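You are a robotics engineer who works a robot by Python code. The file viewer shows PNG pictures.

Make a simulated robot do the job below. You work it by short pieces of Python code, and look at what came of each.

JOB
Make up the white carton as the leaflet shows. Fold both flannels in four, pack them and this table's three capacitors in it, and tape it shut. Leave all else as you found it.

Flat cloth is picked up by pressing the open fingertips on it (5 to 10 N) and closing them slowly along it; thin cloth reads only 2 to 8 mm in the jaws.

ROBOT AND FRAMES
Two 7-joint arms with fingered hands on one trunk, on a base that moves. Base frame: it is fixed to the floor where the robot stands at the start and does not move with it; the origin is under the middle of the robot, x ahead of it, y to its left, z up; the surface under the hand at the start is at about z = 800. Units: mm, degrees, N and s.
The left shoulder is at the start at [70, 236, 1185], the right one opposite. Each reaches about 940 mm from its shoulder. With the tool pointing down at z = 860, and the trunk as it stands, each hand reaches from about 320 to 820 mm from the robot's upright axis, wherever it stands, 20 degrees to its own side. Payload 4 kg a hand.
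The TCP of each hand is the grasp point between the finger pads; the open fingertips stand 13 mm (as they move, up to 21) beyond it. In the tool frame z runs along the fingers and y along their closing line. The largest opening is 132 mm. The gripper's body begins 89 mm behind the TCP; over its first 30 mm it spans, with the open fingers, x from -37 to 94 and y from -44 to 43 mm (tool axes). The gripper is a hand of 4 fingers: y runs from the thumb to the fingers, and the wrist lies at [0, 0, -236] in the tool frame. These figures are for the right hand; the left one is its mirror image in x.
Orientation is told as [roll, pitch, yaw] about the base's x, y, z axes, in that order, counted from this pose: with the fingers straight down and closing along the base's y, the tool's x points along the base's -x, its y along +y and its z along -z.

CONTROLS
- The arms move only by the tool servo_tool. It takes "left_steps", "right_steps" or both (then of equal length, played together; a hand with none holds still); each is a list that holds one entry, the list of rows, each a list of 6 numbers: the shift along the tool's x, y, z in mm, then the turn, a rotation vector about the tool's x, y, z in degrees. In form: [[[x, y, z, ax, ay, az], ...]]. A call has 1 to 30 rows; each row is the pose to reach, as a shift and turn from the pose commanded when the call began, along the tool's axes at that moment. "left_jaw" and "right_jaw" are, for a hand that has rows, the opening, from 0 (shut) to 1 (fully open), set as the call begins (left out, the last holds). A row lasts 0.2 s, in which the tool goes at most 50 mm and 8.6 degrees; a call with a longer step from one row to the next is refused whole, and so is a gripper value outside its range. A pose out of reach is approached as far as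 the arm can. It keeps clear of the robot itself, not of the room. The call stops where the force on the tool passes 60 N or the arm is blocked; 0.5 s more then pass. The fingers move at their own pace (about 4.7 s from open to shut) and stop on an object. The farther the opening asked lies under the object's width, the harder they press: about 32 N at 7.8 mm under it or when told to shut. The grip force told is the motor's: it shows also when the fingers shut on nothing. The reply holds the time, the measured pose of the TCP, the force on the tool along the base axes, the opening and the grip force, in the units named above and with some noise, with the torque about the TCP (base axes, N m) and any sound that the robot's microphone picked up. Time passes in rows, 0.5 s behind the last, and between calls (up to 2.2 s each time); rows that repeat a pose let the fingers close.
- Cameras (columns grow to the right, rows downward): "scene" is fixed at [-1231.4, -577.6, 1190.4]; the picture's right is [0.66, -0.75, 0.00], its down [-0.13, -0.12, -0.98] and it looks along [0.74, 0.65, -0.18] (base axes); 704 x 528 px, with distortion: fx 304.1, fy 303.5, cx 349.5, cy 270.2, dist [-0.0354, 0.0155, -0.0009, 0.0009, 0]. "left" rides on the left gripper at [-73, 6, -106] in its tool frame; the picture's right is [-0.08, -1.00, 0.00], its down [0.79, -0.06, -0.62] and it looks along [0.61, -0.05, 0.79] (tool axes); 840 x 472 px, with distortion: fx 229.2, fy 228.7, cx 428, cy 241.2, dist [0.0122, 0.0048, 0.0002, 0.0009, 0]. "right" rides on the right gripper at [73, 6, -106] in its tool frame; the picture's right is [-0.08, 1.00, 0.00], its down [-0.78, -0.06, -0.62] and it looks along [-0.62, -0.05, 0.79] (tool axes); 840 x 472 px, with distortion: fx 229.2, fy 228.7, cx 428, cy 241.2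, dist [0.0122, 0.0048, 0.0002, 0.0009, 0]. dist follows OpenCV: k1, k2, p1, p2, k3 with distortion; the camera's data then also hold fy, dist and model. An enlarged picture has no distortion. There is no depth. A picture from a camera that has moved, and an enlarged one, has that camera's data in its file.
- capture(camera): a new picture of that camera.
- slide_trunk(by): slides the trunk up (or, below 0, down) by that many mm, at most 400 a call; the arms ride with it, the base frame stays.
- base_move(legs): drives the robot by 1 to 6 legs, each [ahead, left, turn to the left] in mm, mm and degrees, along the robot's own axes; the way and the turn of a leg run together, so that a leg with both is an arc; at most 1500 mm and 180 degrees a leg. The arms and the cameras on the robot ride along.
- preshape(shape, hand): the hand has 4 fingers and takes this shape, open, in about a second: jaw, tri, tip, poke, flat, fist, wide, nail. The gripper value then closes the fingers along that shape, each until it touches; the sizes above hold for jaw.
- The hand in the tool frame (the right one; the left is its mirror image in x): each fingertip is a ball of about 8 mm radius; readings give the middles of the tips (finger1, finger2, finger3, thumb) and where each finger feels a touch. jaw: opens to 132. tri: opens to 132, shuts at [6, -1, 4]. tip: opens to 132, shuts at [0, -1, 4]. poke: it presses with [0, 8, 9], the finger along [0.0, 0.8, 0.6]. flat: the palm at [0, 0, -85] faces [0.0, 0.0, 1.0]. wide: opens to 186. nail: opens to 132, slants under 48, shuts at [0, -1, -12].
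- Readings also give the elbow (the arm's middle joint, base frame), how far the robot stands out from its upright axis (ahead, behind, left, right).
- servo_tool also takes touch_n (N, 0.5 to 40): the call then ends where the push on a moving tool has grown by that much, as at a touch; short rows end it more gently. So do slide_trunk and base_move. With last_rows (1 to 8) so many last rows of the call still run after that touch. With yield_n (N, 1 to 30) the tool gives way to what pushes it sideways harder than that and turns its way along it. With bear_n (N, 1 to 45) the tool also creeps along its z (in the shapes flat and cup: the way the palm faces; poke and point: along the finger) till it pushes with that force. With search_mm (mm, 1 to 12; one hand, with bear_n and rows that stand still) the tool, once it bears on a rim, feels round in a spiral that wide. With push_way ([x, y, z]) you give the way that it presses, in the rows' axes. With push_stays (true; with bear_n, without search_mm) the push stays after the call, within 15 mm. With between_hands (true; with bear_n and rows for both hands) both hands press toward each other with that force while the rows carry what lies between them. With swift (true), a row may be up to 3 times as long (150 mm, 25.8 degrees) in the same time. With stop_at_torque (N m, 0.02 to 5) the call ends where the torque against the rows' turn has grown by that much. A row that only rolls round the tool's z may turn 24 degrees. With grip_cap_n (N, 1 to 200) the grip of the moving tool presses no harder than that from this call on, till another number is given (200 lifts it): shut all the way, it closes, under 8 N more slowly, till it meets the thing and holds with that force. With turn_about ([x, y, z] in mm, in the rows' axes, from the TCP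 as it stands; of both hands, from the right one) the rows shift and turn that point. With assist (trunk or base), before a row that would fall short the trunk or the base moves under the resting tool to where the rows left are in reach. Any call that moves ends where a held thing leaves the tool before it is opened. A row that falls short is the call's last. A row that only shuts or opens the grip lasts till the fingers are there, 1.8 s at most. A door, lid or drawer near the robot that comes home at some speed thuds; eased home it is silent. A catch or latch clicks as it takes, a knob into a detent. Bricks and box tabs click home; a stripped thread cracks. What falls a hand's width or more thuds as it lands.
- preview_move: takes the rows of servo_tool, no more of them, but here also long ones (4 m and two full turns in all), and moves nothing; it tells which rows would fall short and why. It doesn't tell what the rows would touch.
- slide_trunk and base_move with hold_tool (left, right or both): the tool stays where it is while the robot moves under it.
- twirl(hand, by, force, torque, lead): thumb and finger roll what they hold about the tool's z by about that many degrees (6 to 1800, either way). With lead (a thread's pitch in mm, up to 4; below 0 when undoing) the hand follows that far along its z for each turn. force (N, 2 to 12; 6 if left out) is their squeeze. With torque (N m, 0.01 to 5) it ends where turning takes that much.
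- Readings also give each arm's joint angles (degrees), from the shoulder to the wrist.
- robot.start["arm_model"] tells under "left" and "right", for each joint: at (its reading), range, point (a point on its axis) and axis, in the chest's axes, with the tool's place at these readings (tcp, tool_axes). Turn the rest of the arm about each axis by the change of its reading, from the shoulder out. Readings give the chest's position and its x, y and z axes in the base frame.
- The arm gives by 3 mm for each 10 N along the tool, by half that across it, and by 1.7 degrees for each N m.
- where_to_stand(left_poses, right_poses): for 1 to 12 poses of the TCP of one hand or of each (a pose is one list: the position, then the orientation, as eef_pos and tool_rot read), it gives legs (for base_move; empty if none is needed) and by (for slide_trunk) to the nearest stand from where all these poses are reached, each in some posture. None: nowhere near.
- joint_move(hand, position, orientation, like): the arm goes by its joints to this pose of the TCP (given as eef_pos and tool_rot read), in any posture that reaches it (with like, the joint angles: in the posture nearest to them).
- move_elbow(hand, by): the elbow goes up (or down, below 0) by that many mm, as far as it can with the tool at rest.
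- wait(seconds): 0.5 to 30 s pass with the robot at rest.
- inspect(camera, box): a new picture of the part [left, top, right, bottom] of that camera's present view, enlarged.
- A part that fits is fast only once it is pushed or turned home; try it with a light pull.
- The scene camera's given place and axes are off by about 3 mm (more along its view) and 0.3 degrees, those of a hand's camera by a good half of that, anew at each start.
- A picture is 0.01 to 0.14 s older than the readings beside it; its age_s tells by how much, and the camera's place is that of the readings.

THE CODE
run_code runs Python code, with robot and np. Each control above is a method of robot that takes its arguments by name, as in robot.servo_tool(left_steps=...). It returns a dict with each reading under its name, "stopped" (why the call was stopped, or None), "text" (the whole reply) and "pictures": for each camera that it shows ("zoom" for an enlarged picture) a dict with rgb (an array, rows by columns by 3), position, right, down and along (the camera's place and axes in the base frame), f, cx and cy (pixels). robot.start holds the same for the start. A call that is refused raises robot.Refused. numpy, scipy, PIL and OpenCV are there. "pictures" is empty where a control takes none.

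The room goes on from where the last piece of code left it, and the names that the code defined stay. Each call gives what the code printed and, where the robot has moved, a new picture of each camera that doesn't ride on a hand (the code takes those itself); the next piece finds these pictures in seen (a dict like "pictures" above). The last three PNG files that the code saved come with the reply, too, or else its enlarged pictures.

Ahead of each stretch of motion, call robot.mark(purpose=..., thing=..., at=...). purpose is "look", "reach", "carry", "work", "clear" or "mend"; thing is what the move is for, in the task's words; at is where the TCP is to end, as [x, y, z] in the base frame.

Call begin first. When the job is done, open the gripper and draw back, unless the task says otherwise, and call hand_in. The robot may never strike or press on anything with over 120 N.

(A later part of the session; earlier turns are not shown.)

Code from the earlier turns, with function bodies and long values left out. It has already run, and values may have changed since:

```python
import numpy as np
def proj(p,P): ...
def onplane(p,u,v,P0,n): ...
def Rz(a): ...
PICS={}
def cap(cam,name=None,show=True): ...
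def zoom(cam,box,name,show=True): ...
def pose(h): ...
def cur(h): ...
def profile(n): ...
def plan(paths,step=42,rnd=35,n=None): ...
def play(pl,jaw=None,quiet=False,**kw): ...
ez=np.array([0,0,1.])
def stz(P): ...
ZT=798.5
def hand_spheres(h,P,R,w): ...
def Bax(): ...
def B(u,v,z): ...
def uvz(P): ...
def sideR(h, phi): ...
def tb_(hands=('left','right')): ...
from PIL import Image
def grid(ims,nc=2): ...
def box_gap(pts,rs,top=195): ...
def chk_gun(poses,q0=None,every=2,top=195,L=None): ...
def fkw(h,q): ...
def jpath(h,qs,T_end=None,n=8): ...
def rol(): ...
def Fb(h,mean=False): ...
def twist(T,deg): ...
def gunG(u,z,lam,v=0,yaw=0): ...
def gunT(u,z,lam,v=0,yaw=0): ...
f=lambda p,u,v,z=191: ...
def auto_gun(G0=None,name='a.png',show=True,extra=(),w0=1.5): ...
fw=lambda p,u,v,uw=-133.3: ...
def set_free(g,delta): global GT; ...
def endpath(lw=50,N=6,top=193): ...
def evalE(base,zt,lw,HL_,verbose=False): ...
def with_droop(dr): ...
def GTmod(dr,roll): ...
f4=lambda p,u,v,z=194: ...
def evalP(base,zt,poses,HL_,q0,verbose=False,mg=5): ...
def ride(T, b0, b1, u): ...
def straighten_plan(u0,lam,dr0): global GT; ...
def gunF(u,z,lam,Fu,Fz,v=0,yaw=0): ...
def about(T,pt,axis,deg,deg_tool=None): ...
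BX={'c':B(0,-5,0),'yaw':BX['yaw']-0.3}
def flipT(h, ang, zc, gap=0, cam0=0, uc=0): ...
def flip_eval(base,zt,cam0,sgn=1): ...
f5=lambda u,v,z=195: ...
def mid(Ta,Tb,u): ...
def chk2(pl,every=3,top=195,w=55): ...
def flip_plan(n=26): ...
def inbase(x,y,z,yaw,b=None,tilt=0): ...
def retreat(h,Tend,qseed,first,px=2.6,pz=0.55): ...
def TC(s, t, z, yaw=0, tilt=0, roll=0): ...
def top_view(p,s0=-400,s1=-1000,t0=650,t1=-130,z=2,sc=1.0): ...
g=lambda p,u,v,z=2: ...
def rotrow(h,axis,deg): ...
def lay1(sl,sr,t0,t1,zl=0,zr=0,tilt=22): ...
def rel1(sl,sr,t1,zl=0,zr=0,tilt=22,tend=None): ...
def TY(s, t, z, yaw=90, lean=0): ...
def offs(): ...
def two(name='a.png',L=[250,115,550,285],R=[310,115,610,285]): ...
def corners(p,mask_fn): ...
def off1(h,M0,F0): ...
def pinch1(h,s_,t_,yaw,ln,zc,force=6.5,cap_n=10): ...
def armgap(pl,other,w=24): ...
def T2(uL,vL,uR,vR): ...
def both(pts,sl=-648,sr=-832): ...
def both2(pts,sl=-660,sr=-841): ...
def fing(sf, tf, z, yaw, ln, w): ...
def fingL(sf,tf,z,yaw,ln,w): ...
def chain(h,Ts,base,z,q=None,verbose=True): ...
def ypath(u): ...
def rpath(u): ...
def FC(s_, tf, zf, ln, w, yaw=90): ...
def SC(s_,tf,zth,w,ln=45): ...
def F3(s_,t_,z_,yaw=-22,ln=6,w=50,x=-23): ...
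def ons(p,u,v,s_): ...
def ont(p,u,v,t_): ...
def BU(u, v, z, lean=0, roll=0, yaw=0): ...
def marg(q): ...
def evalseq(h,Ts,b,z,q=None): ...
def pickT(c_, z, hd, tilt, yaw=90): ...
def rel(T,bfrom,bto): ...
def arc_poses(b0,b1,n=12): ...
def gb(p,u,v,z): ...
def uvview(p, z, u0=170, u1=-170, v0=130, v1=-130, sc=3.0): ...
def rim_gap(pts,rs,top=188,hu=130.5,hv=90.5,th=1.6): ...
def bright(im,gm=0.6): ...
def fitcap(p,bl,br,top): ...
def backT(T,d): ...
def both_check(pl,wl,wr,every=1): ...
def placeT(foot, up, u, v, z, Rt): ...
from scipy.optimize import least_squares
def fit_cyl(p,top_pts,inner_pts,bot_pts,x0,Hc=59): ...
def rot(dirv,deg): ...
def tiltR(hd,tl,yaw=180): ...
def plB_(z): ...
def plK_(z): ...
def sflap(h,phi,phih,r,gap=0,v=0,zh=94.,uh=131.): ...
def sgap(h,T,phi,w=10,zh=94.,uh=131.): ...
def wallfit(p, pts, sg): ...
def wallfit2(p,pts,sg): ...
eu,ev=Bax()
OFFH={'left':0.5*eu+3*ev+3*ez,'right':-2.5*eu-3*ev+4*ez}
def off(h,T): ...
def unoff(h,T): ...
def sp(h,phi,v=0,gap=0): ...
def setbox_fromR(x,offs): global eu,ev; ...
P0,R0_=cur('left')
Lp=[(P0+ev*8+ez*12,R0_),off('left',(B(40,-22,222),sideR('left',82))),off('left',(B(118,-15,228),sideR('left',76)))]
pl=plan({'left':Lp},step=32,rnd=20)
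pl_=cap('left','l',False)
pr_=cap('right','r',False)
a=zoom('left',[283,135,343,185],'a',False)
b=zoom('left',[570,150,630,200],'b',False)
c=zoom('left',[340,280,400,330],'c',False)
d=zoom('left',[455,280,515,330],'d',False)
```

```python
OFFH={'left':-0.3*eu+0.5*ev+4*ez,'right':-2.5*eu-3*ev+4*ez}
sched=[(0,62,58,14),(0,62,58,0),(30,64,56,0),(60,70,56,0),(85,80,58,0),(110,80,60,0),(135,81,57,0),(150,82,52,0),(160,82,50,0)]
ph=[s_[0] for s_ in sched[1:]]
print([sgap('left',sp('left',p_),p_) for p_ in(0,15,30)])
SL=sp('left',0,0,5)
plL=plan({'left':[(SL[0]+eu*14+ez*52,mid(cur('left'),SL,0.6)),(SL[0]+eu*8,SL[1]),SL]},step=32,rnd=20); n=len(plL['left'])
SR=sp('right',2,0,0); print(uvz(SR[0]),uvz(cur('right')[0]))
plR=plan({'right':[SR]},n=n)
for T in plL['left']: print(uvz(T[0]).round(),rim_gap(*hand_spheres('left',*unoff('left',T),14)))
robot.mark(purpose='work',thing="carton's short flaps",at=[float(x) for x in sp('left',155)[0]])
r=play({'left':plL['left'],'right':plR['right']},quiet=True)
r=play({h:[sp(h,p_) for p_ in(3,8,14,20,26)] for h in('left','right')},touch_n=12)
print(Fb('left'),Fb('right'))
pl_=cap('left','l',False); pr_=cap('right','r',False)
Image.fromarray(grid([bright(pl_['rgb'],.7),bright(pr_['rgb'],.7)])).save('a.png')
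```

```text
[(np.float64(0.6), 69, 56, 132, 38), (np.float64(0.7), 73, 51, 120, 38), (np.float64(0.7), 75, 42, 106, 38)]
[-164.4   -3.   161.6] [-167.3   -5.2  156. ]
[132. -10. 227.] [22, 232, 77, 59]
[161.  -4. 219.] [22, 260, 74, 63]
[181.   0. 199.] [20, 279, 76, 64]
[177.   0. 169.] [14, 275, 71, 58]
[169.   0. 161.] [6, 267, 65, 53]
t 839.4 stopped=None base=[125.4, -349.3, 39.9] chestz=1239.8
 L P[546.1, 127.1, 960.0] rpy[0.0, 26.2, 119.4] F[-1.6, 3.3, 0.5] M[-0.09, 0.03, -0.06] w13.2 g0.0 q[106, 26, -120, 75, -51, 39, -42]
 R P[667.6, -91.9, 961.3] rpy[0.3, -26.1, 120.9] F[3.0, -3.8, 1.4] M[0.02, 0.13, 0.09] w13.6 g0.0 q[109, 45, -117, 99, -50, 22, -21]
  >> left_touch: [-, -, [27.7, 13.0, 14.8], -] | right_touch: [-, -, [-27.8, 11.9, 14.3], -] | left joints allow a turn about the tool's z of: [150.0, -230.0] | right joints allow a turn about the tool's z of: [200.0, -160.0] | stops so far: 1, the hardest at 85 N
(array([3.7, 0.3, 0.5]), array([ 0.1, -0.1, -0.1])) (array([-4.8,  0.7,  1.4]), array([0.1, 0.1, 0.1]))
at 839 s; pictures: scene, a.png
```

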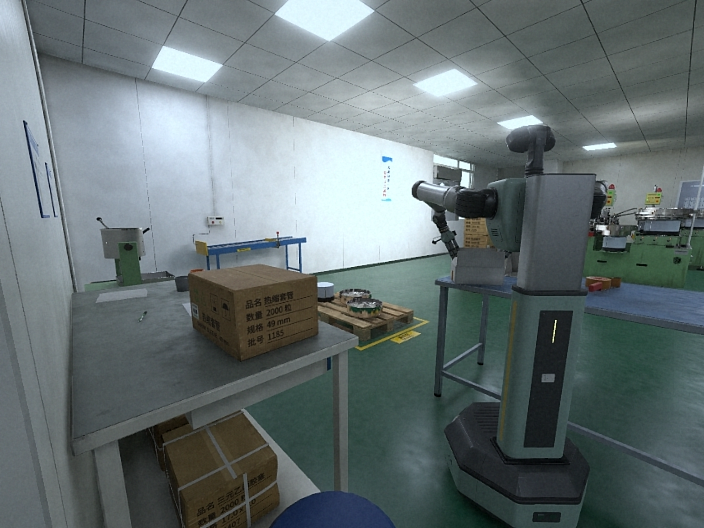

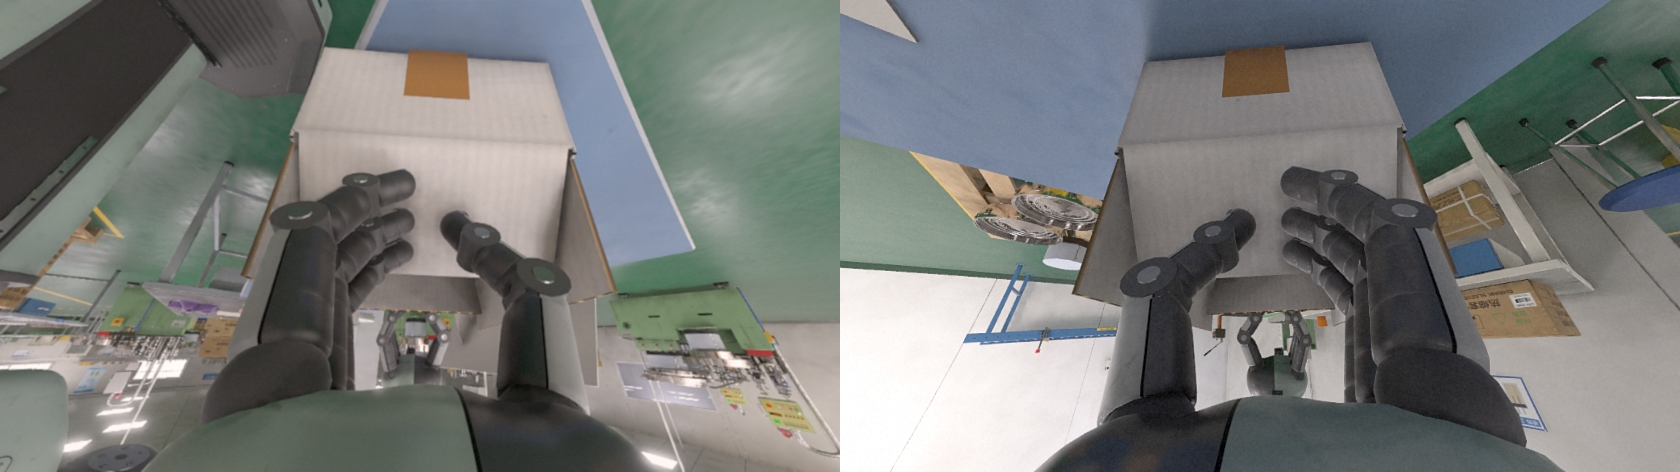

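```python
c0=BX['c'].copy(); y0=BX['yaw']; c1=np.array([649.,-8.,ZT]); y1=47.1
rows={'left':[],'right':[]}
O0={h:[OFFH[h]@eu,OFFH[h]@ev,OFFH[h][2]] for h in OFFH}
def setBX(c,y):
    global eu,ev,OFFH
    BX['c']=np.array(c,float); BX['yaw']=y; eu,ev=Bax(); OFFH={h:O0[h][0]*eu+O0[h][1]*ev+O0[h][2]*ez for h in O0}
for k in profile(7)[0]:
    setBX(c0+(c1-c0)*k,y0+(y1-y0)*k)
    for h in rows: rows[h].append(sp(h,26+8*k))
robot.mark(purpose='mend',thing='carton',at=[float(x) for x in rows['left'][-1][0]])
r=play(rows)
print(Fb('left'),Fb('right'))
pl_=cap('left','l',False); pr_=cap('right','r',False)
Image.fromarray(grid([bright(pl_['rgb'],.7),bright(pr_['rgb'],.7)])).save('a.png')
```

```text
t 841.1 stopped=None base=[125.5, -349.3, 39.9] chestz=1239.8
 L P[574.8, 76.6, 956.9] rpy[0.4, 24.8, 129.3] F[-0.7, 2.2, 1.2] M[-0.04, 0.05, -0.02] w13.6 g0.1 q[104, 24, -113, 81, -52, 28, -26]
 R P[719.5, -99.1, 958.5] rpy[0.4, -25.2, 130.5] F[1.4, -0.9, 0.5] M[-0.05, 0.06, 0.04] w13.6 g0.0 q[109, 40, -122, 84, -52, 34, -39]
  >> left_touch: [-, [4.6, 10.7, 12.4], -, -] | right_touch: [-, -, [-27.6, 13.0, 13.2], -] | left joints allow a turn about the tool's z of: [170.0, -210.0] | right joints allow a turn about the tool's z of: [220.0, -140.0] | stops so far: 1, the hardest at 85 N
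(array([2.1, 0.9, 1.2]), array([ 0.1,  0. , -0. ])) (array([-1.6,  0.5,  0.5]), array([0.1, 0. , 0. ]))
at 841 s; pictures: scene, a.png
```

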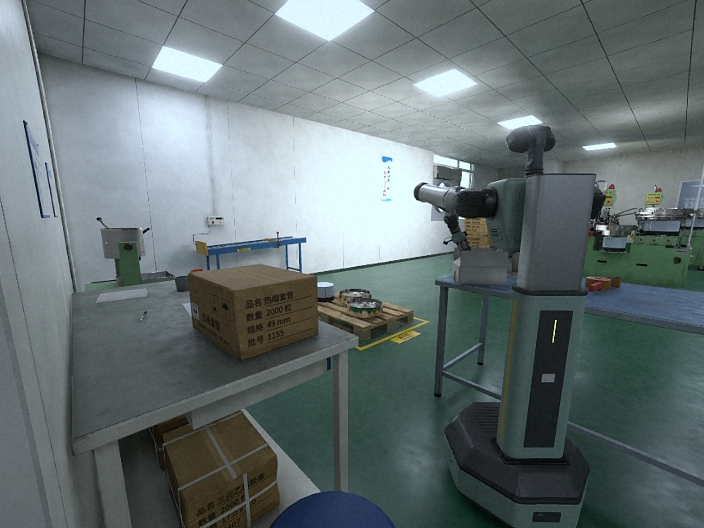

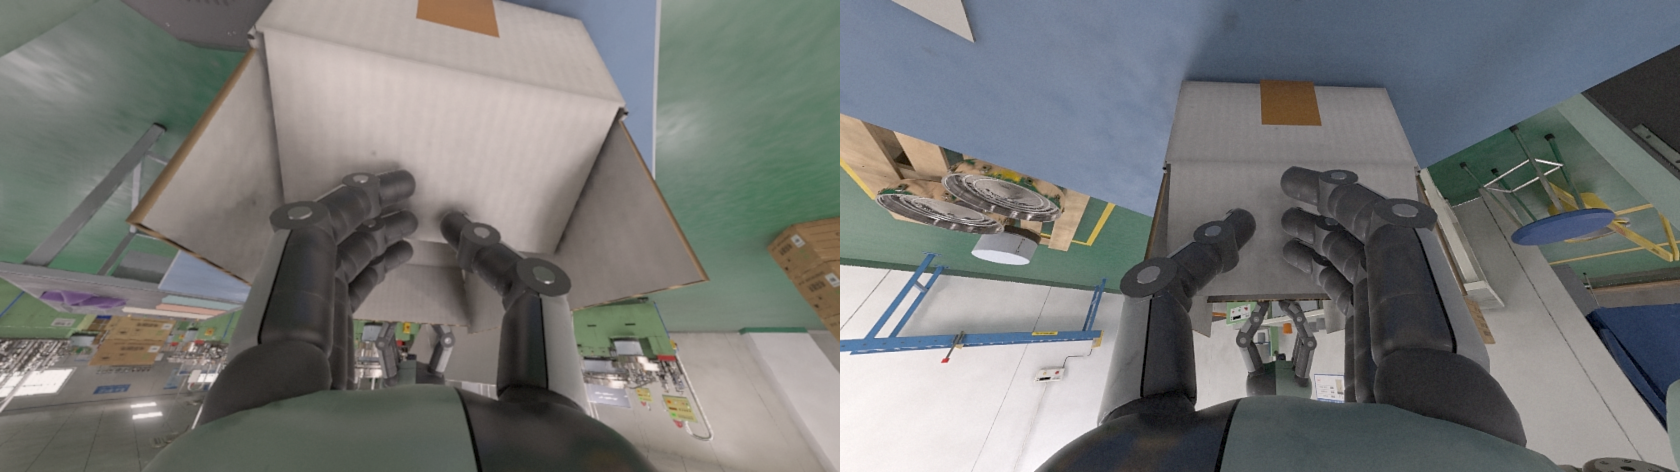

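```python
def boxfit(pL,ptsL,pR,ptsR):
    # each pts list: (u,v,z,px,py) in the carton's own frame; fits du,dv,dyaw
    def res(x):
        o=[]; Rr=Rz(x[2])
        for h,p,pts in(('left',pL,ptsL),('right',pR,ptsR)):
            for u_,v_,z_,px,py in pts:
                W=B(x[0],x[1],0)+Rr@(u_*eu+v_*ev)+ez*z_+OFFH[h]; o+=list(proj(p,W)[0]-[px,py])
        return o
    s_=least_squares(res,[0.,0,0]); return s_.x.round(1),s_.fun.round(1)
x,e=boxfit(pl_,[(132,92,1.5,582,22),(132,92,95.5,626,110),(132,-92,95.5,251,31)],pr_,[(-132,-92,1.5,546,89),(-132,92,1.5,344,81),(-132,-92,95.5,579,167),(-132,92,95.5,325,163)])
print(x,e)
cT=B(x[0],x[1],0); yT=BX['yaw']+x[2]; setBX(cT,yT); print(stz(BX['c']),BX['yaw'],stz(B(132,-92,0)))
tb_()
def flapang(h,p,px,v_):
    sg=1 if h=='left' else -1
    W=uvz(onplane(p,*px,B(0,v_,0)+OFFH[h],ev)-OFFH[h]); return W.round(1),round(np.degrees(np.arctan2(131-sg*W[0],W[2]-94)),1)
print('L',flapang('left',pl_,(556,254),88),'R',flapang('right',pr_,(487,294),-88) if False else '')
two('b.png',L=[250,200,620,350],R=[280,220,620,350])
```

```text
[30.7 -9.  -6.5] [-1.4  2.8 -1.  -2.3 -0.7 -5.4 -1.8 -1.9 -2.6 -1.2 -1.7 -5.3 -0.8 -4.8]
[282.8  29.5   0. ] 40.6 [ 323.1 -126.3    0. ]
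  left [ 82.   -3.1 158.4] [[100.3, -20.4, 144.2], [78.7, -16.0, 154.7], [57.5, -15.3, 162.1], [81.8, 14.2, 154.9]]
  right [-144.3   21.2  160. ] [[-164.8, 8.3, 146.0], [-143.9, 6.7, 155.5], [-123.0, 4.2, 165.2], [-140.2, 38.0, 156.0]]
L (array([ 64.6,  88. , 152.7]), np.float64(48.5)) R
at 841 s; pictures: b.png
```

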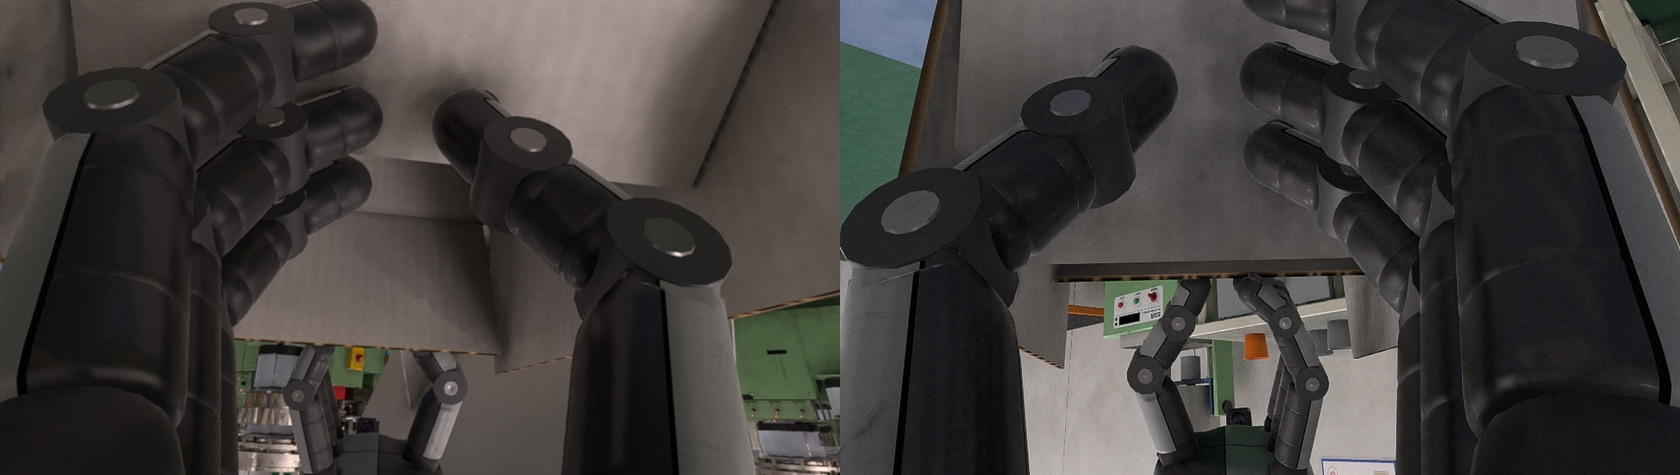

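```python
LP_=sflap('left',65,65,27,0.5)
rowsL=[sflap('left',p_,65,r_) for p_,r_ in((51,72),(56,58),(61,43),(64,32))]+[LP_]
SR=sp('right',13,0,0)
rowsR=plan({'right':[SR]},n=5)['right']
print(uvz(rowsL[0][0]),uvz(cur('left')[0]),uvz(SR[0]),uvz(cur('right')[0]))
robot.mark(purpose='work',thing="carton's short flaps",at=[float(x) for x in LP_[0]])
r=play({'left':rowsL,'right':rowsR})
print(Fb('left'),Fb('right'))
pl_=cap('left','l',False); pr_=cap('right','r',False)
Image.fromarray(grid([bright(pl_['rgb'],.7),bright(pr_['rgb'],.7)])).save('a.png')
```

```text
[ 87.1   0.5 160.6] [ 89.9  -0.7 161.7] [-150.4   -3.   164.7] [-151.9   23.4  161.7]
t 843.3 stopped=None base=[125.4, -349.3, 39.9] chestz=1240.1
 L P[565.6, 96.5, 925.5] rpy[0.0, 24.4, 122.5] F[1.4, 1.3, 12.2] M[0.08, 0.29, -0.05] w12.8 g0.0 q[102, 23, -117, 76, -50, 32, -36]
 R P[697.3, -113.0, 960.9] rpy[0.3, -27.1, 123.9] F[0.7, 0.0, 0.6] M[-0.03, 0.07, 0.02] w13.6 g0.1 q[109, 47, -118, 94, -51, 27, -30]
  >> left_touch: [[-27.8, 10.3, 13.4], -, -, -] | left joints allow a turn about the tool's z of: [150.0, -230.0] | right joints allow a turn about the tool's z of: [210.0, -150.0] | stops so far: 1, the hardest at 85 N
(array([ 0.3,  1.9, 12.2]), array([ 0.2,  0.2, -0.1])) (array([-0.4,  0.6,  0.6]), array([0.1, 0. , 0. ]))
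at 843 s; pictures: scene, a.png
```

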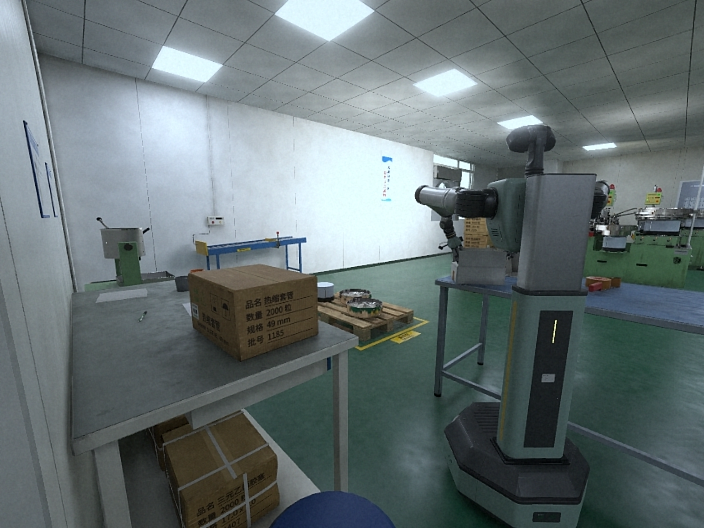

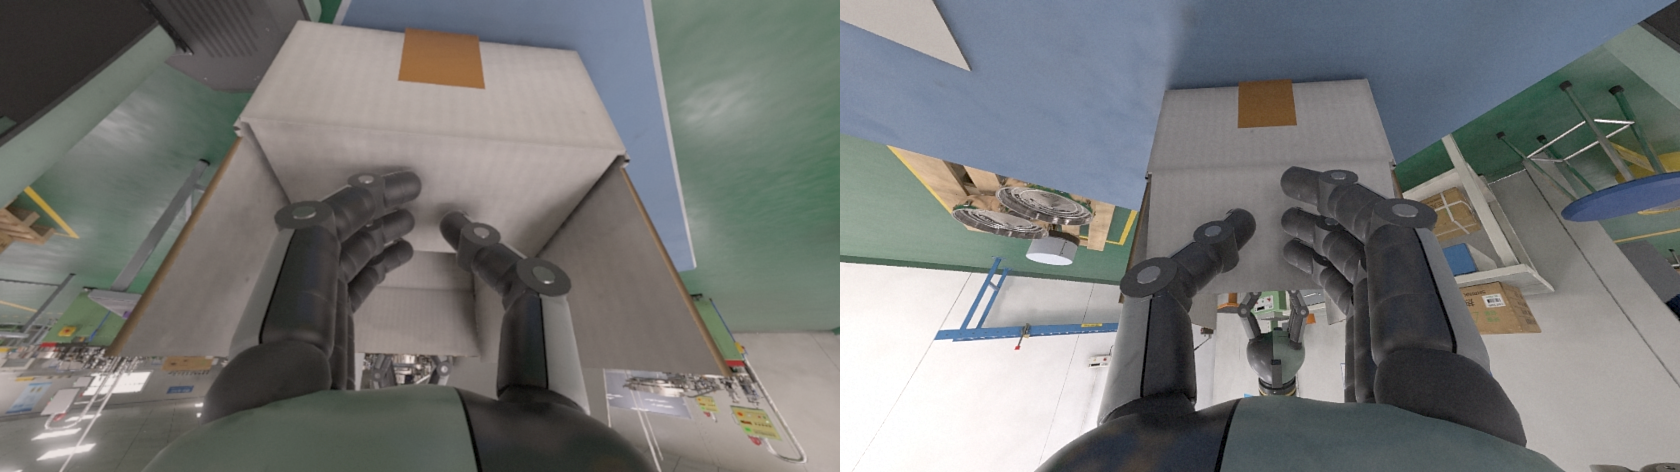

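```python
x,e=boxfit(pl_,[(132,92,1.5,577,51),(132,-92,1.5,298,20),(132,92,95.5,628,156),(132,-92,95.5,235,124)],pr_,[(-132,-92,1.5,527,79),(-132,92,1.5,326,90),(-132,-92,95.5,554,162),(-132,92,95.5,307,173)])
print(x,e)
setBX(B(x[0],x[1],0),BX['yaw']+x[2]); print(stz(BX['c']),BX['yaw']); tb_()
r=play({'right':[sp('right',p_) for p_ in(10,17,24,31)]},touch_n=11)
print(Fb('left'),Fb('right'))
if not r['stopped']:
    r=play({'right':[sp('right',p_) for p_ in(39,49,60,70,78,82)]})
    print(Fb('left'),Fb('right'))
pl_=cap('left','l',False); pr_=cap('right','r',False)
Image.fromarray(grid([bright(pl_['rgb'],.7),bright(pr_['rgb'],.7)])).save('a.png')
```

```text
[ 9.  -1.4 -1.6] [-0.3  3.4 -1.4  1.  -1.9 -2.7  0.6 -7.3 -1.8 -0.1 -1.8  0.3 -1.6 -5.4 -1.  -3.3]
[288.7  22.5   0. ] 39.0
  left [ 94.7  -1.  127. ] [[113.7, -12.4, 114.1], [92.0, -16.2, 121.6], [71.3, -15.4, 130.5], [93.0, 16.2, 123.6]]
  right [-152.8    0.7  162.4] [[-171.6, -13.9, 147.8], [-150.9, -13.7, 158.0], [-131.4, -15.1, 168.9], [-150.0, 17.8, 158.4]]
t 845.2 stopped=None base=[125.5, -349.3, 39.9] chestz=1240.1
 R P[675.7, -89.4, 959.7] rpy[0.4, -25.9, 122.4] F[2.9, -3.7, 1.5] M[0.05, 0.12, 0.07] w13.6 g0.1 q[109, 43, -118, 96, -50, 24, -24]
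  >> left_touch: [[-28.4, 12.7, 14.2], -, -, -] | right_touch: [-, -, [-28.7, 13.5, 14.7], -] | right joints allow a turn about the tool's z of: [210.0, -160.0] | stops so far: 1, the hardest at 85 N
(array([ 0.8,  5.2, 10.3]), array([ 0.1,  0.2, -0.1])) (array([-4.7,  0.5,  1.5]), array([0.1, 0.1, 0.1]))
t 846.9 stopped=None base=[125.4, -349.3, 39.9] chestz=1240.3
 R P[648.8, -48.2, 921.8] rpy[0.4, -10.9, 122.3] F[1.3, -3.1, 6.6] M[-0.18, 0.1, 0.01] w14.0 g0.0 q[107, 25, -119, 88, -58, 19, -17]
  >> left_touch: [[-28.3, 13.2, 14.4], -, -, -] | right_touch: [[27.8, 12.0, 13.3], -, -, -] | right joints allow a turn about the tool's z of: [200.0, -170.0] | stops so far: 1, the hardest at 85 N
(array([ 0.7,  5.4, 10.7]), array([ 0.1,  0.2, -0.1])) (array([-3.3, -0.5,  6.6]), array([ 0.2, -0.1,  0. ]))
at 847 s; pictures: scene, a.png
```

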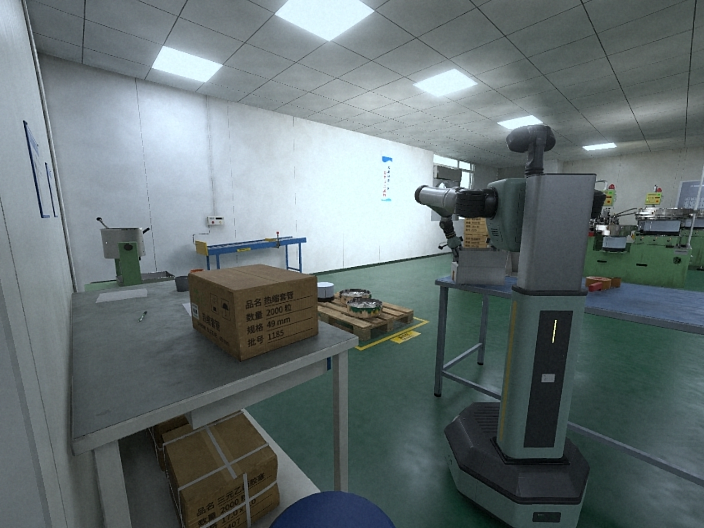

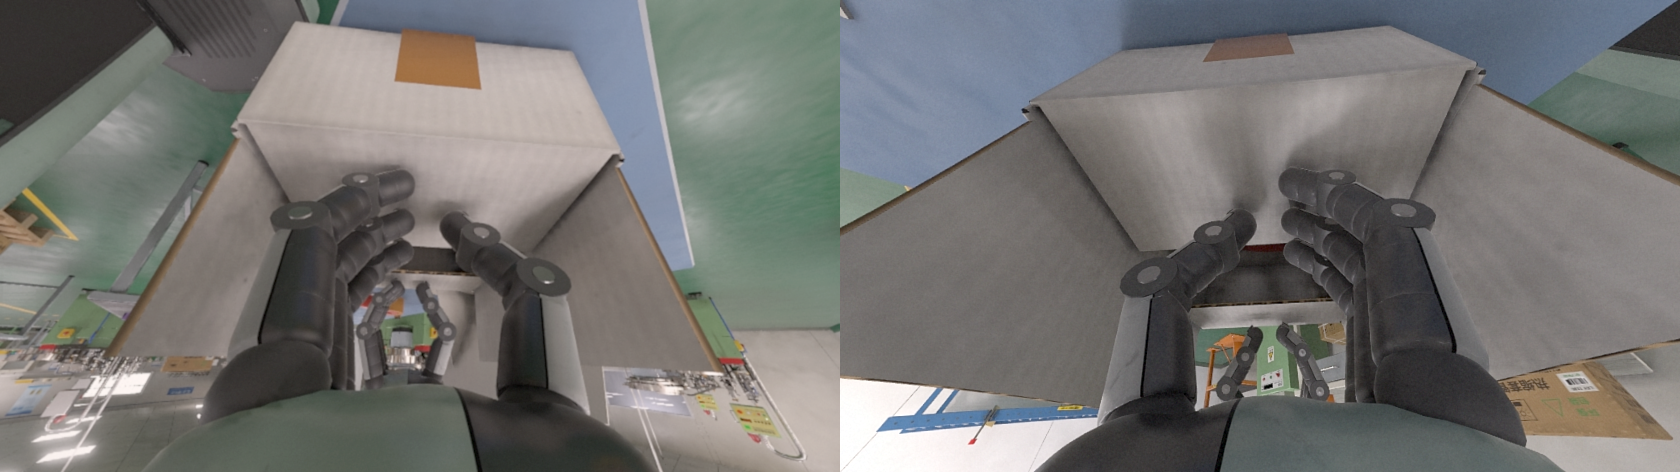

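```python
x,e=boxfit(pl_,[(132,92,1.5,572,51),(132,-92,1.5,295,22),(132,92,95.5,622,156),(132,-92,95.5,233,125)],pr_,[(-132,-92,1.5,549,26),(-132,92,1.5,285,50),(-132,-92,95.5,644,68),(-132,92,95.5,184,107)])
print(x,e); setBX(B(x[0],x[1],0),BX['yaw']+x[2])
rowsL=[sflap('left',84,69,45),sflap('left',86,75,53),sp('left',92)]+[sp('left',p_) for p_ in(101,111,121,130,137,142)]
rowsR=[sp('right',84),sp('right',87),sp('right',92)]+[sp('right',p_) for p_ in(101,111,121,130,137,142)]
print(uvz(cur('left')[0]),uvz(rowsL[0][0]),uvz(cur('right')[0]),uvz(rowsR[0][0]))
robot.mark(purpose='work',thing="carton's short flaps",at=[float(x) for x in sp('left',156)[0]])
r=play({'left':rowsL,'right':rowsR},touch_n=14)
print(Fb('left'),Fb('right'))
pl_=cap('left','l',False); pr_=cap('right','r',False)
Image.fromarray(grid([bright(pl_['rgb'],.6),bright(pr_['rgb'],.6)])).save('a.png')
```

```text
[-0.4 -0.2  0. ] [ 0.4  4.1 -1.2  0.9 -1.4 -2.6  0.3 -6.1 -0.2  1.2 -3.9  2.  -9.9 -7.4 10.6 -8.8]
[104.5  -0.8 124.2] [ 89.6   0.5 124. ] [-78.6  -2.8 122.9] [-78.1  -3.  121.5]
t 850.5 stopped=None base=[125.5, -349.3, 39.9] chestz=1240.1
 L P[581.3, 70.0, 875.3] rpy[0.3, 8.4, 120.8] F[2.4, -0.7, 2.5] M[0.01, 0.05, 0.01] w12.4 g0.0 q[101, 7, -122, 69, -57, 25, -33]
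 R P[646.3, -45.2, 877.0] rpy[0.5, -8.5, 122.7] F[-0.4, 1.1, 3.8] M[-0.05, 0.12, -0.03] w13.6 g0.0 q[103, 22, -121, 85, -56, 16, -17]
  >> left_touch: [[-28.1, 10.4, 13.8], -, -, -] | right_touch: [[27.9, 15.7, 15.4], -, -, -] | left joints allow a turn about the tool's z of: [160.0, -220.0] | right joints allow a turn about the tool's z of: [200.0, -170.0] | stops so far: 1, the hardest at 85 N
(array([-1.9,  1.7,  2.5]), array([0., 0., 0.])) (array([1.1, 0.2, 3.8]), array([ 0.1,  0. , -0. ]))
at 851 s; pictures: scene, a.png
```

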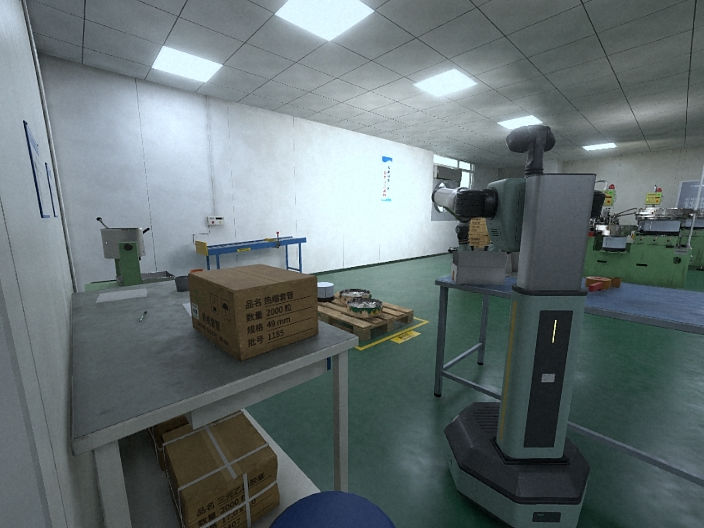

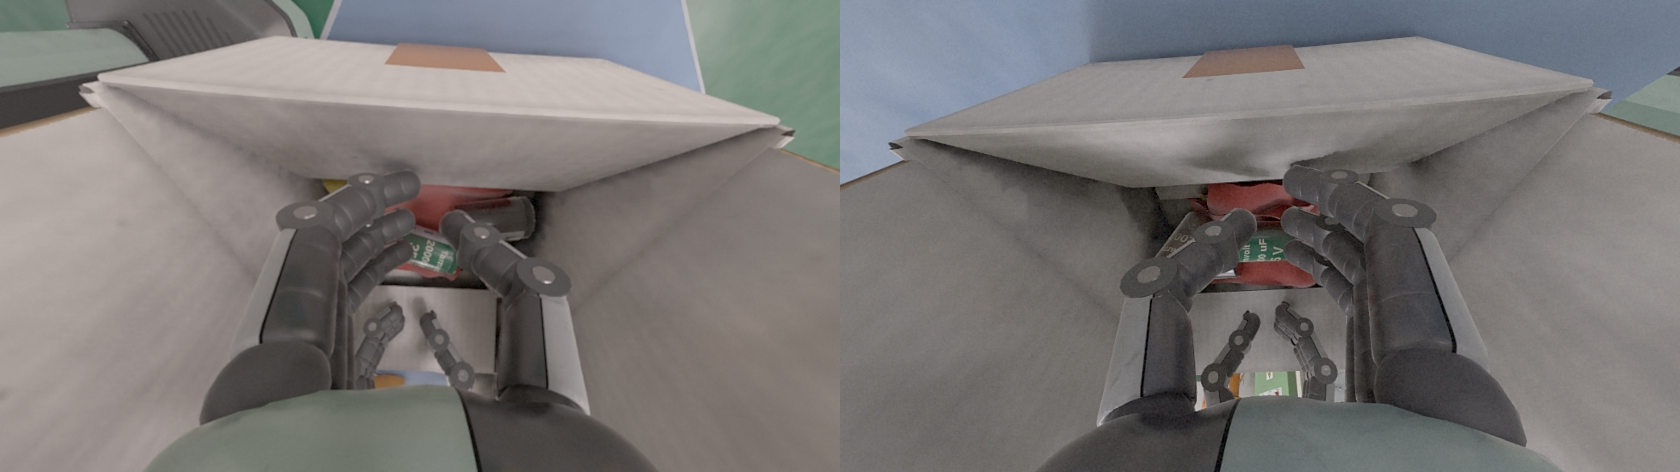

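```python
def flapfit(h,p,pts):
    sg=1 if h=='left' else -1
    def res(x):
        a_=np.radians(x[0]); o=[]
        for v_,px in pts: o+=list(proj(p,B(sg*(131-91*np.sin(a_)+1.5*np.cos(a_)),v_+x[1],94+91*np.cos(a_)+1.5*np.sin(a_))+OFFH[h])[0]-px)
        return o
    s_=least_squares(res,[135.,0]); return s_.x.round(1),s_.fun.round(1)
print(flapfit('left',pl_,[(87,(563,190)),(-87,(324,178))]),flapfit('right',pr_,[(87,(290,187)),(-87,(578,161))]))
x,e=boxfit(pl_,[(132,92,1.5,603,59),(132,-92,1.5,276,36)],pr_,[(-132,-92,1.5,578,37),(-132,92,1.5,252,63)]); print(x,e)
tb_()
two('b.png',L=[330,250,530,390],R=[330,250,530,390])
```

```text
(array([135.1,   9. ]), array([ 7.4,  1.7, -7. , -1.5])) (array([139. ,  -9.1]), array([ 18.6,  -5.9, -17.3,   3.9]))
[ 0.  -0.1 -0.1] [ 1.1  3.6 -3.6  0.2 -1.1  1.2 -1.3  0.9]
  left [64.3 -1.4 76.8] [[86.5, -14.0, 68.7], [63.7, -16.7, 71.0], [41.3, -16.6, 73.8], [63.1, 15.7, 72.9]]
  right [-67.9  -6.8  78.5] [[-89.6, -22.1, 69.3], [-67.3, -21.1, 73.6], [-45.3, -22.2, 77.7], [-66.8, 10.4, 74.0]]
at 851 s; pictures: b.png
```

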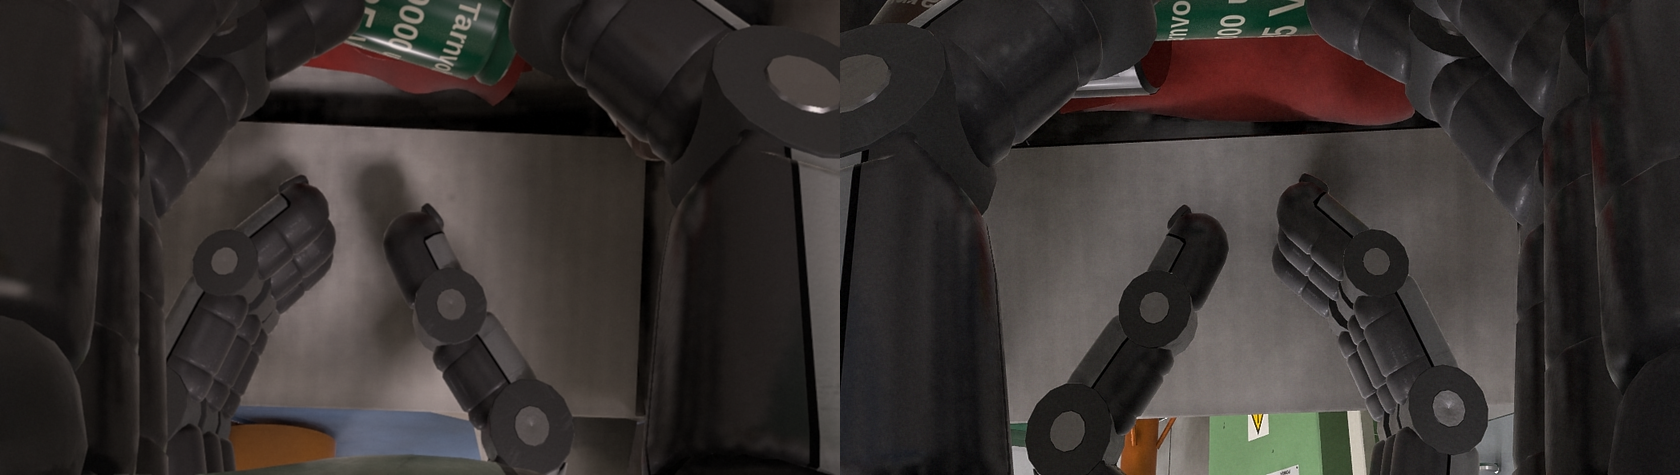

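```python
rows={'left':[sp('left',p_) for p_ in(149,155,159,162)],'right':[sp('right',p_) for p_ in(148,153,157,159)]}
r=play(rows,touch_n=9)
print(Fb('left'),Fb('right'))
pl_=cap('left','l',False); pr_=cap('right','r',False)
Image.fromarray(grid([bright(pl_['rgb'],.6),bright(pr_['rgb'],.6)])).save('a.png')
two('b.png',L=[330,250,530,390],R=[330,250,530,390])
```

```text
t 851.8 stopped=None base=[125.4, -349.3, 39.9] chestz=1240.1
 L P[575.1, 79.4, 861.1] rpy[0.4, 7.7, 121.0] F[2.0, -1.6, 2.0] M[0.0, 0.06, 0.04] w13.6 g0.0 q[99, 7, -123, 69, -56, 24, -34]
 R P[650.5, -52.5, 866.5] rpy[0.5, -8.1, 122.7] F[-0.9, 1.3, 3.1] M[-0.03, 0.15, -0.04] w13.6 g0.0 q[102, 22, -122, 85, -56, 16, -18]
  >> left_touch: [[-27.8, 16.3, 14.5], -, -, -] | right_touch: [[27.9, 14.2, 13.6], -, -, -] | left joints allow a turn about the tool's z of: [150.0, -220.0] | right joints allow a turn about the tool's z of: [200.0, -170.0] | stops so far: 1, the hardest at 85 N
(array([-2.4,  0.9,  2. ]), array([0.1, 0. , 0. ])) (array([ 1.6, -0.1,  3.1]), array([ 0.1,  0.1, -0. ]))
at 852 s; pictures: scene, a.png, b.png
```

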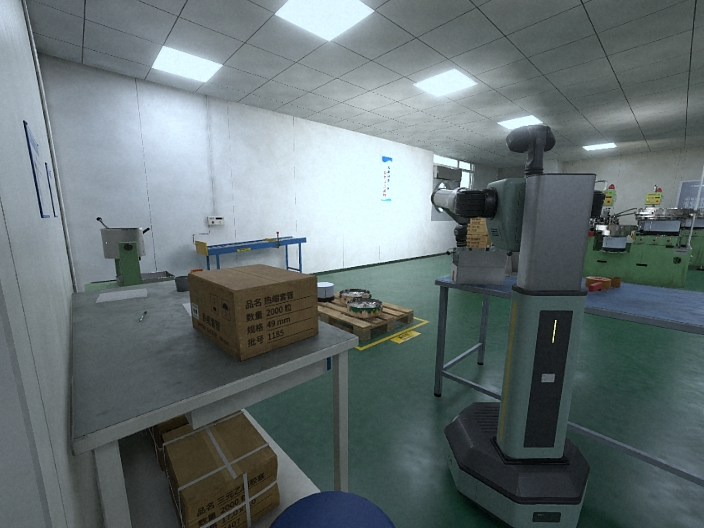

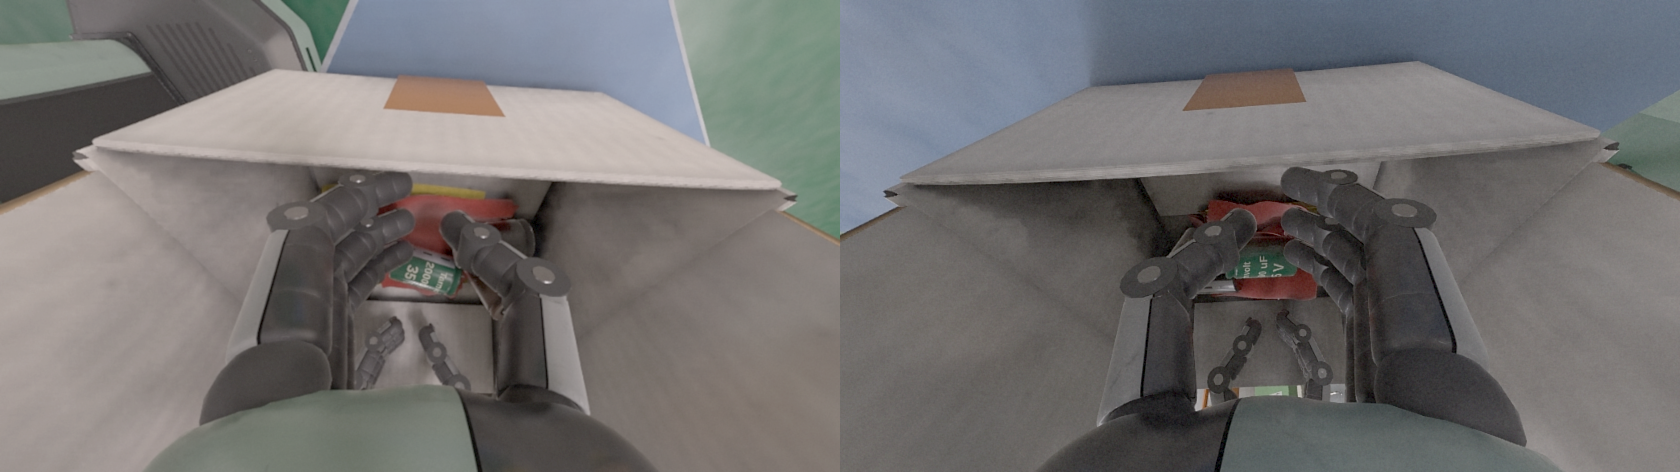

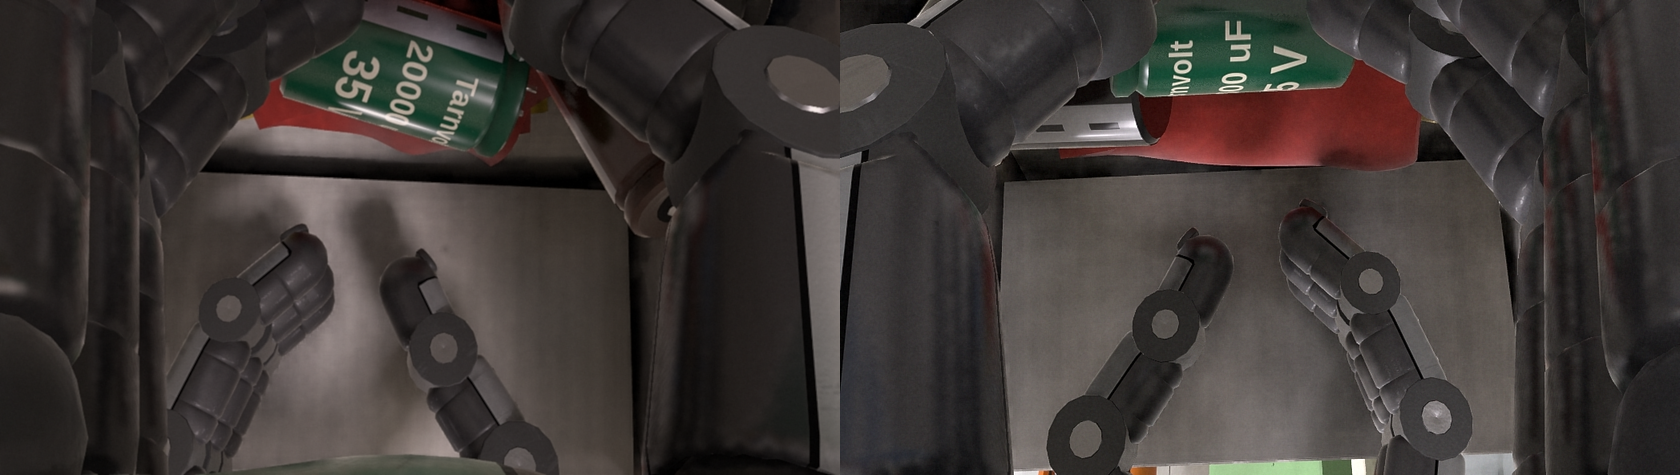

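```python
def tipang(p,px,v_,sg,h):
    W=uvz(onplane(p,*px,B(0,v_,0)+OFFH[h],ev)-OFFH[h]); return W.round(1)
def angscan(p,h,sg,line):
    # distance (px) of the projected tip edge from the seen one, by angle
    out=[]
    for a_ in range(140,168,3):
        A=np.radians(a_); P=[proj(p,B(sg*(131-91*np.sin(A)+1.5*np.cos(A)),v_,94+91*np.cos(A)+1.5*np.sin(A))+OFFH[h])[0] for v_ in(87,-87)]
        out.append((a_,np.round(P[0]).tolist(),np.round(P[1]).tolist()))
    return out
for o in angscan(PICS['a'],'left',-1,None): print('R flap in left cam',o)
for o in angscan(PICS['b'],'right',1,None): print('L flap in right cam',o)
print(proj(PICS['a'],B(-131,0,96)+OFFH['left']),proj(PICS['b'],B(131,0,96)+OFFH['right']))
tb_()
```

```text
R flap in left cam (140, [655.0, 196.0], [129.0, 170.0])
R flap in left cam (143, [650.0, 193.0], [134.0, 168.0])
R flap in left cam (146, [645.0, 191.0], [138.0, 166.0])
R flap in left cam (149, [641.0, 189.0], [143.0, 165.0])
R flap in left cam (152, [636.0, 189.0], [147.0, 165.0])
R flap in left cam (155, [632.0, 189.0], [150.0, 166.0])
R flap in left cam (158, [628.0, 190.0], [154.0, 167.0])
R flap in left cam (161, [624.0, 192.0], [157.0, 169.0])
R flap in left cam (164, [620.0, 194.0], [160.0, 172.0])
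R flap in left cam (167, [617.0, 197.0], [163.0, 175.0])
L flap in right cam (140, [164.0, 175.0], [684.0, 150.0])
L flap in right cam (143, [169.0, 172.0], [679.0, 147.0])
L flap in right cam (146, [173.0, 171.0], [675.0, 146.0])
L flap in right cam (149, [178.0, 170.0], [671.0, 146.0])
L flap in right cam (152, [182.0, 169.0], [667.0, 146.0])
L flap in right cam (155, [187.0, 170.0], [664.0, 147.0])
L flap in right cam (158, [191.0, 171.0], [660.0, 148.0])
L flap in right cam (161, [195.0, 173.0], [657.0, 150.0])
L flap in right cam (164, [198.0, 175.0], [654.0, 153.0])
L flap in right cam (167, [202.0, 178.0], [651.0, 156.0])
[[378.6 474.7]] [[436.5 449.5]]
  left [75.5 -1.8 62.6] [[97.2, -18.0, 54.3], [74.9, -17.0, 56.9], [52.6, -16.8, 59.4], [74.5, 15.4, 58.7]]
  right [-76.3  -7.1  68. ] [[-98.6, -20.8, 60.0], [-75.8, -21.4, 63.1], [-53.7, -22.5, 67.0], [-75.3, 10.1, 63.5]]
at 852 s; pictures: none, as the robot has not moved
```

```python
PL,RL=cur('left'); PR,RR=cur('right')
rows={'left':[(PL+eu*k*6.0-ez*k*2.2,RL) for k in(.5,1)],'right':[(PR-eu*k*7.0-ez*k*3.5,RR) for k in(.5,1)]}
r=play(rows,touch_n=9)
print(Fb('left'),Fb('right')); tb_()
two('b.png',L=[330,250,530,390],R=[330,250,530,390])
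```

```text
t 852.7 stopped=None base=[125.4, -349.3, 39.9] chestz=1241.0
 L P[571.7, 85.2, 858.9] rpy[0.5, 7.7, 121.1] F[1.1, -2.5, 1.2] M[-0.04, 0.05, 0.08] w12.4 g0.1 q[99, 8, -124, 69, -56, 24, -34]
 R P[654.7, -58.2, 862.2] rpy[0.5, -8.2, 122.6] F[-1.4, 1.7, 2.7] M[-0.06, 0.12, -0.06] w13.6 g0.1 q[102, 23, -123, 86, -55, 16, -18]
  >> left_touch: [[-28.5, 16.3, 10.2], -, -, -] | right_touch: [[29.3, 15.0, 8.8], -, -, -] | left joints allow a turn about the tool's z of: [150.0, -220.0] | right joints allow a turn about the tool's z of: [200.0, -160.0] | stops so far: 1, the hardest at 85 N
(array([-2.7, -0.4,  1.2]), array([ 0.1, -0. ,  0.1])) (array([ 2.2, -0.3,  2.7]), array([ 0.1,  0. , -0.1]))
  left [82.2 -1.6 60.4] [[104.3, -18.9, 51.9], [81.6, -16.9, 54.7], [59.3, -16.6, 57.2], [81.2, 15.6, 56.4]]
  right [-83.4  -6.5  63.7] [[-105.7, -20.3, 55.7], [-82.8, -20.8, 58.8], [-60.7, -21.9, 62.8], [-82.4, 10.7, 59.2]]
at 853 s; pictures: scene, b.png
```

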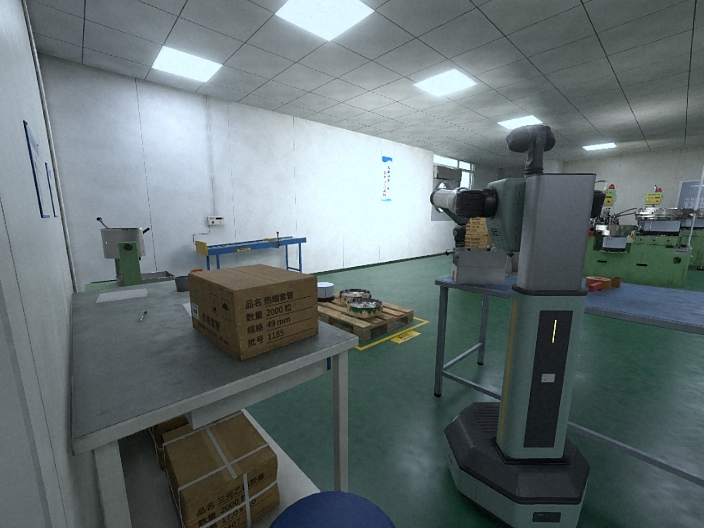

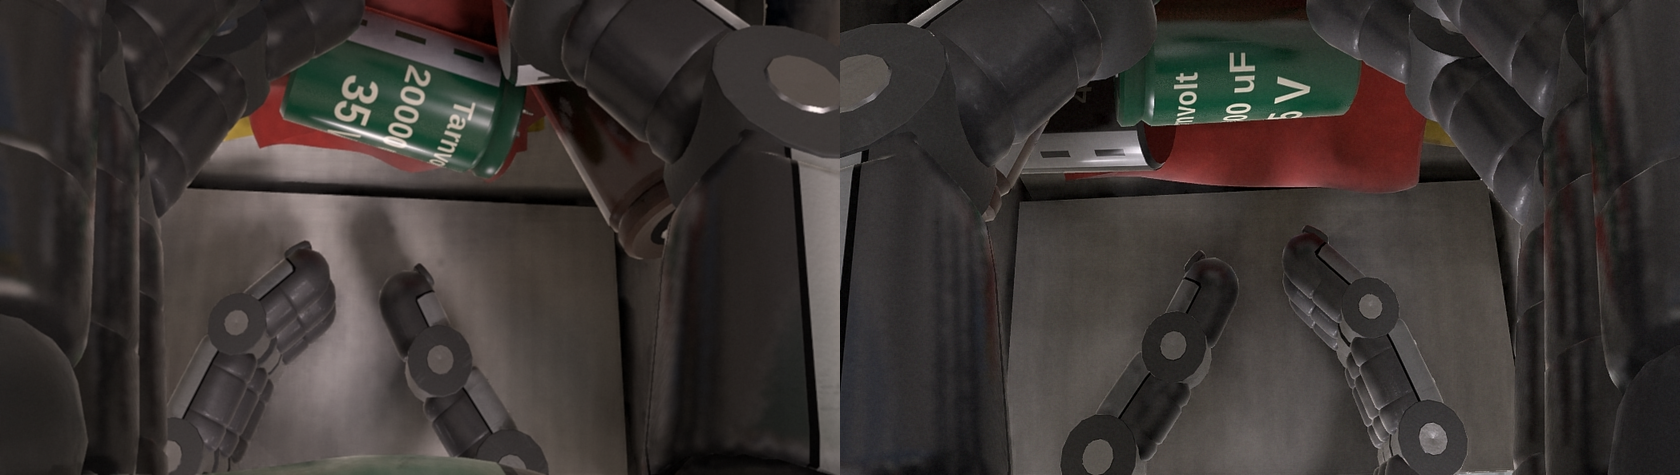

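```python
rows={h:[sp(h,p_,0,g_) for p_,g_ in((158,0),(148,0),(135,0),(120,0),(105,1),(92,4),(85,16),(85,32))] for h in('left','right')}
robot.mark(purpose='clear',thing="carton's short flaps",at=[float(x) for x in rows['left'][-1][0]])
r=play(rows)
print(Fb('left'),Fb('right'))
pl_=cap('left','l',False); pr_=cap('right','r',False)
Image.fromarray(grid([bright(pl_['rgb'],.7),bright(pr_['rgb'],.7)])).save('a.png')
two('b.png',L=[250,120,610,340],R=[250,120,610,340])
```

```text
t 854.8 stopped=None base=[125.4, -349.3, 39.9] chestz=1240.7
 L P[578.6, 74.3, 947.8] rpy[0.0, 9.3, 121.1] F[0.2, 0.2, -0.3] M[-0.04, 0.01, 0.02] w12.4 g0.0 q[108, 10, -120, 73, -60, 30, -32]
 R P[649.5, -48.9, 949.1] rpy[0.3, -10.0, 122.5] F[0.9, -0.2, 0.6] M[0.01, 0.14, 0.01] w14.0 g0.1 q[110, 25, -118, 89, -61, 21, -16]
  >> left joints allow a turn about the tool's z of: [160.0, -220.0] | right joints allow a turn about the tool's z of: [200.0, -170.0] | stops so far: 1, the hardest at 85 N
(array([ 0.1,  0.3, -0.3]), array([ 0., -0.,  0.])) (array([-0.6,  0.7,  0.6]), array([0.1, 0.1, 0. ]))
at 855 s; pictures: scene, a.png, b.png
```

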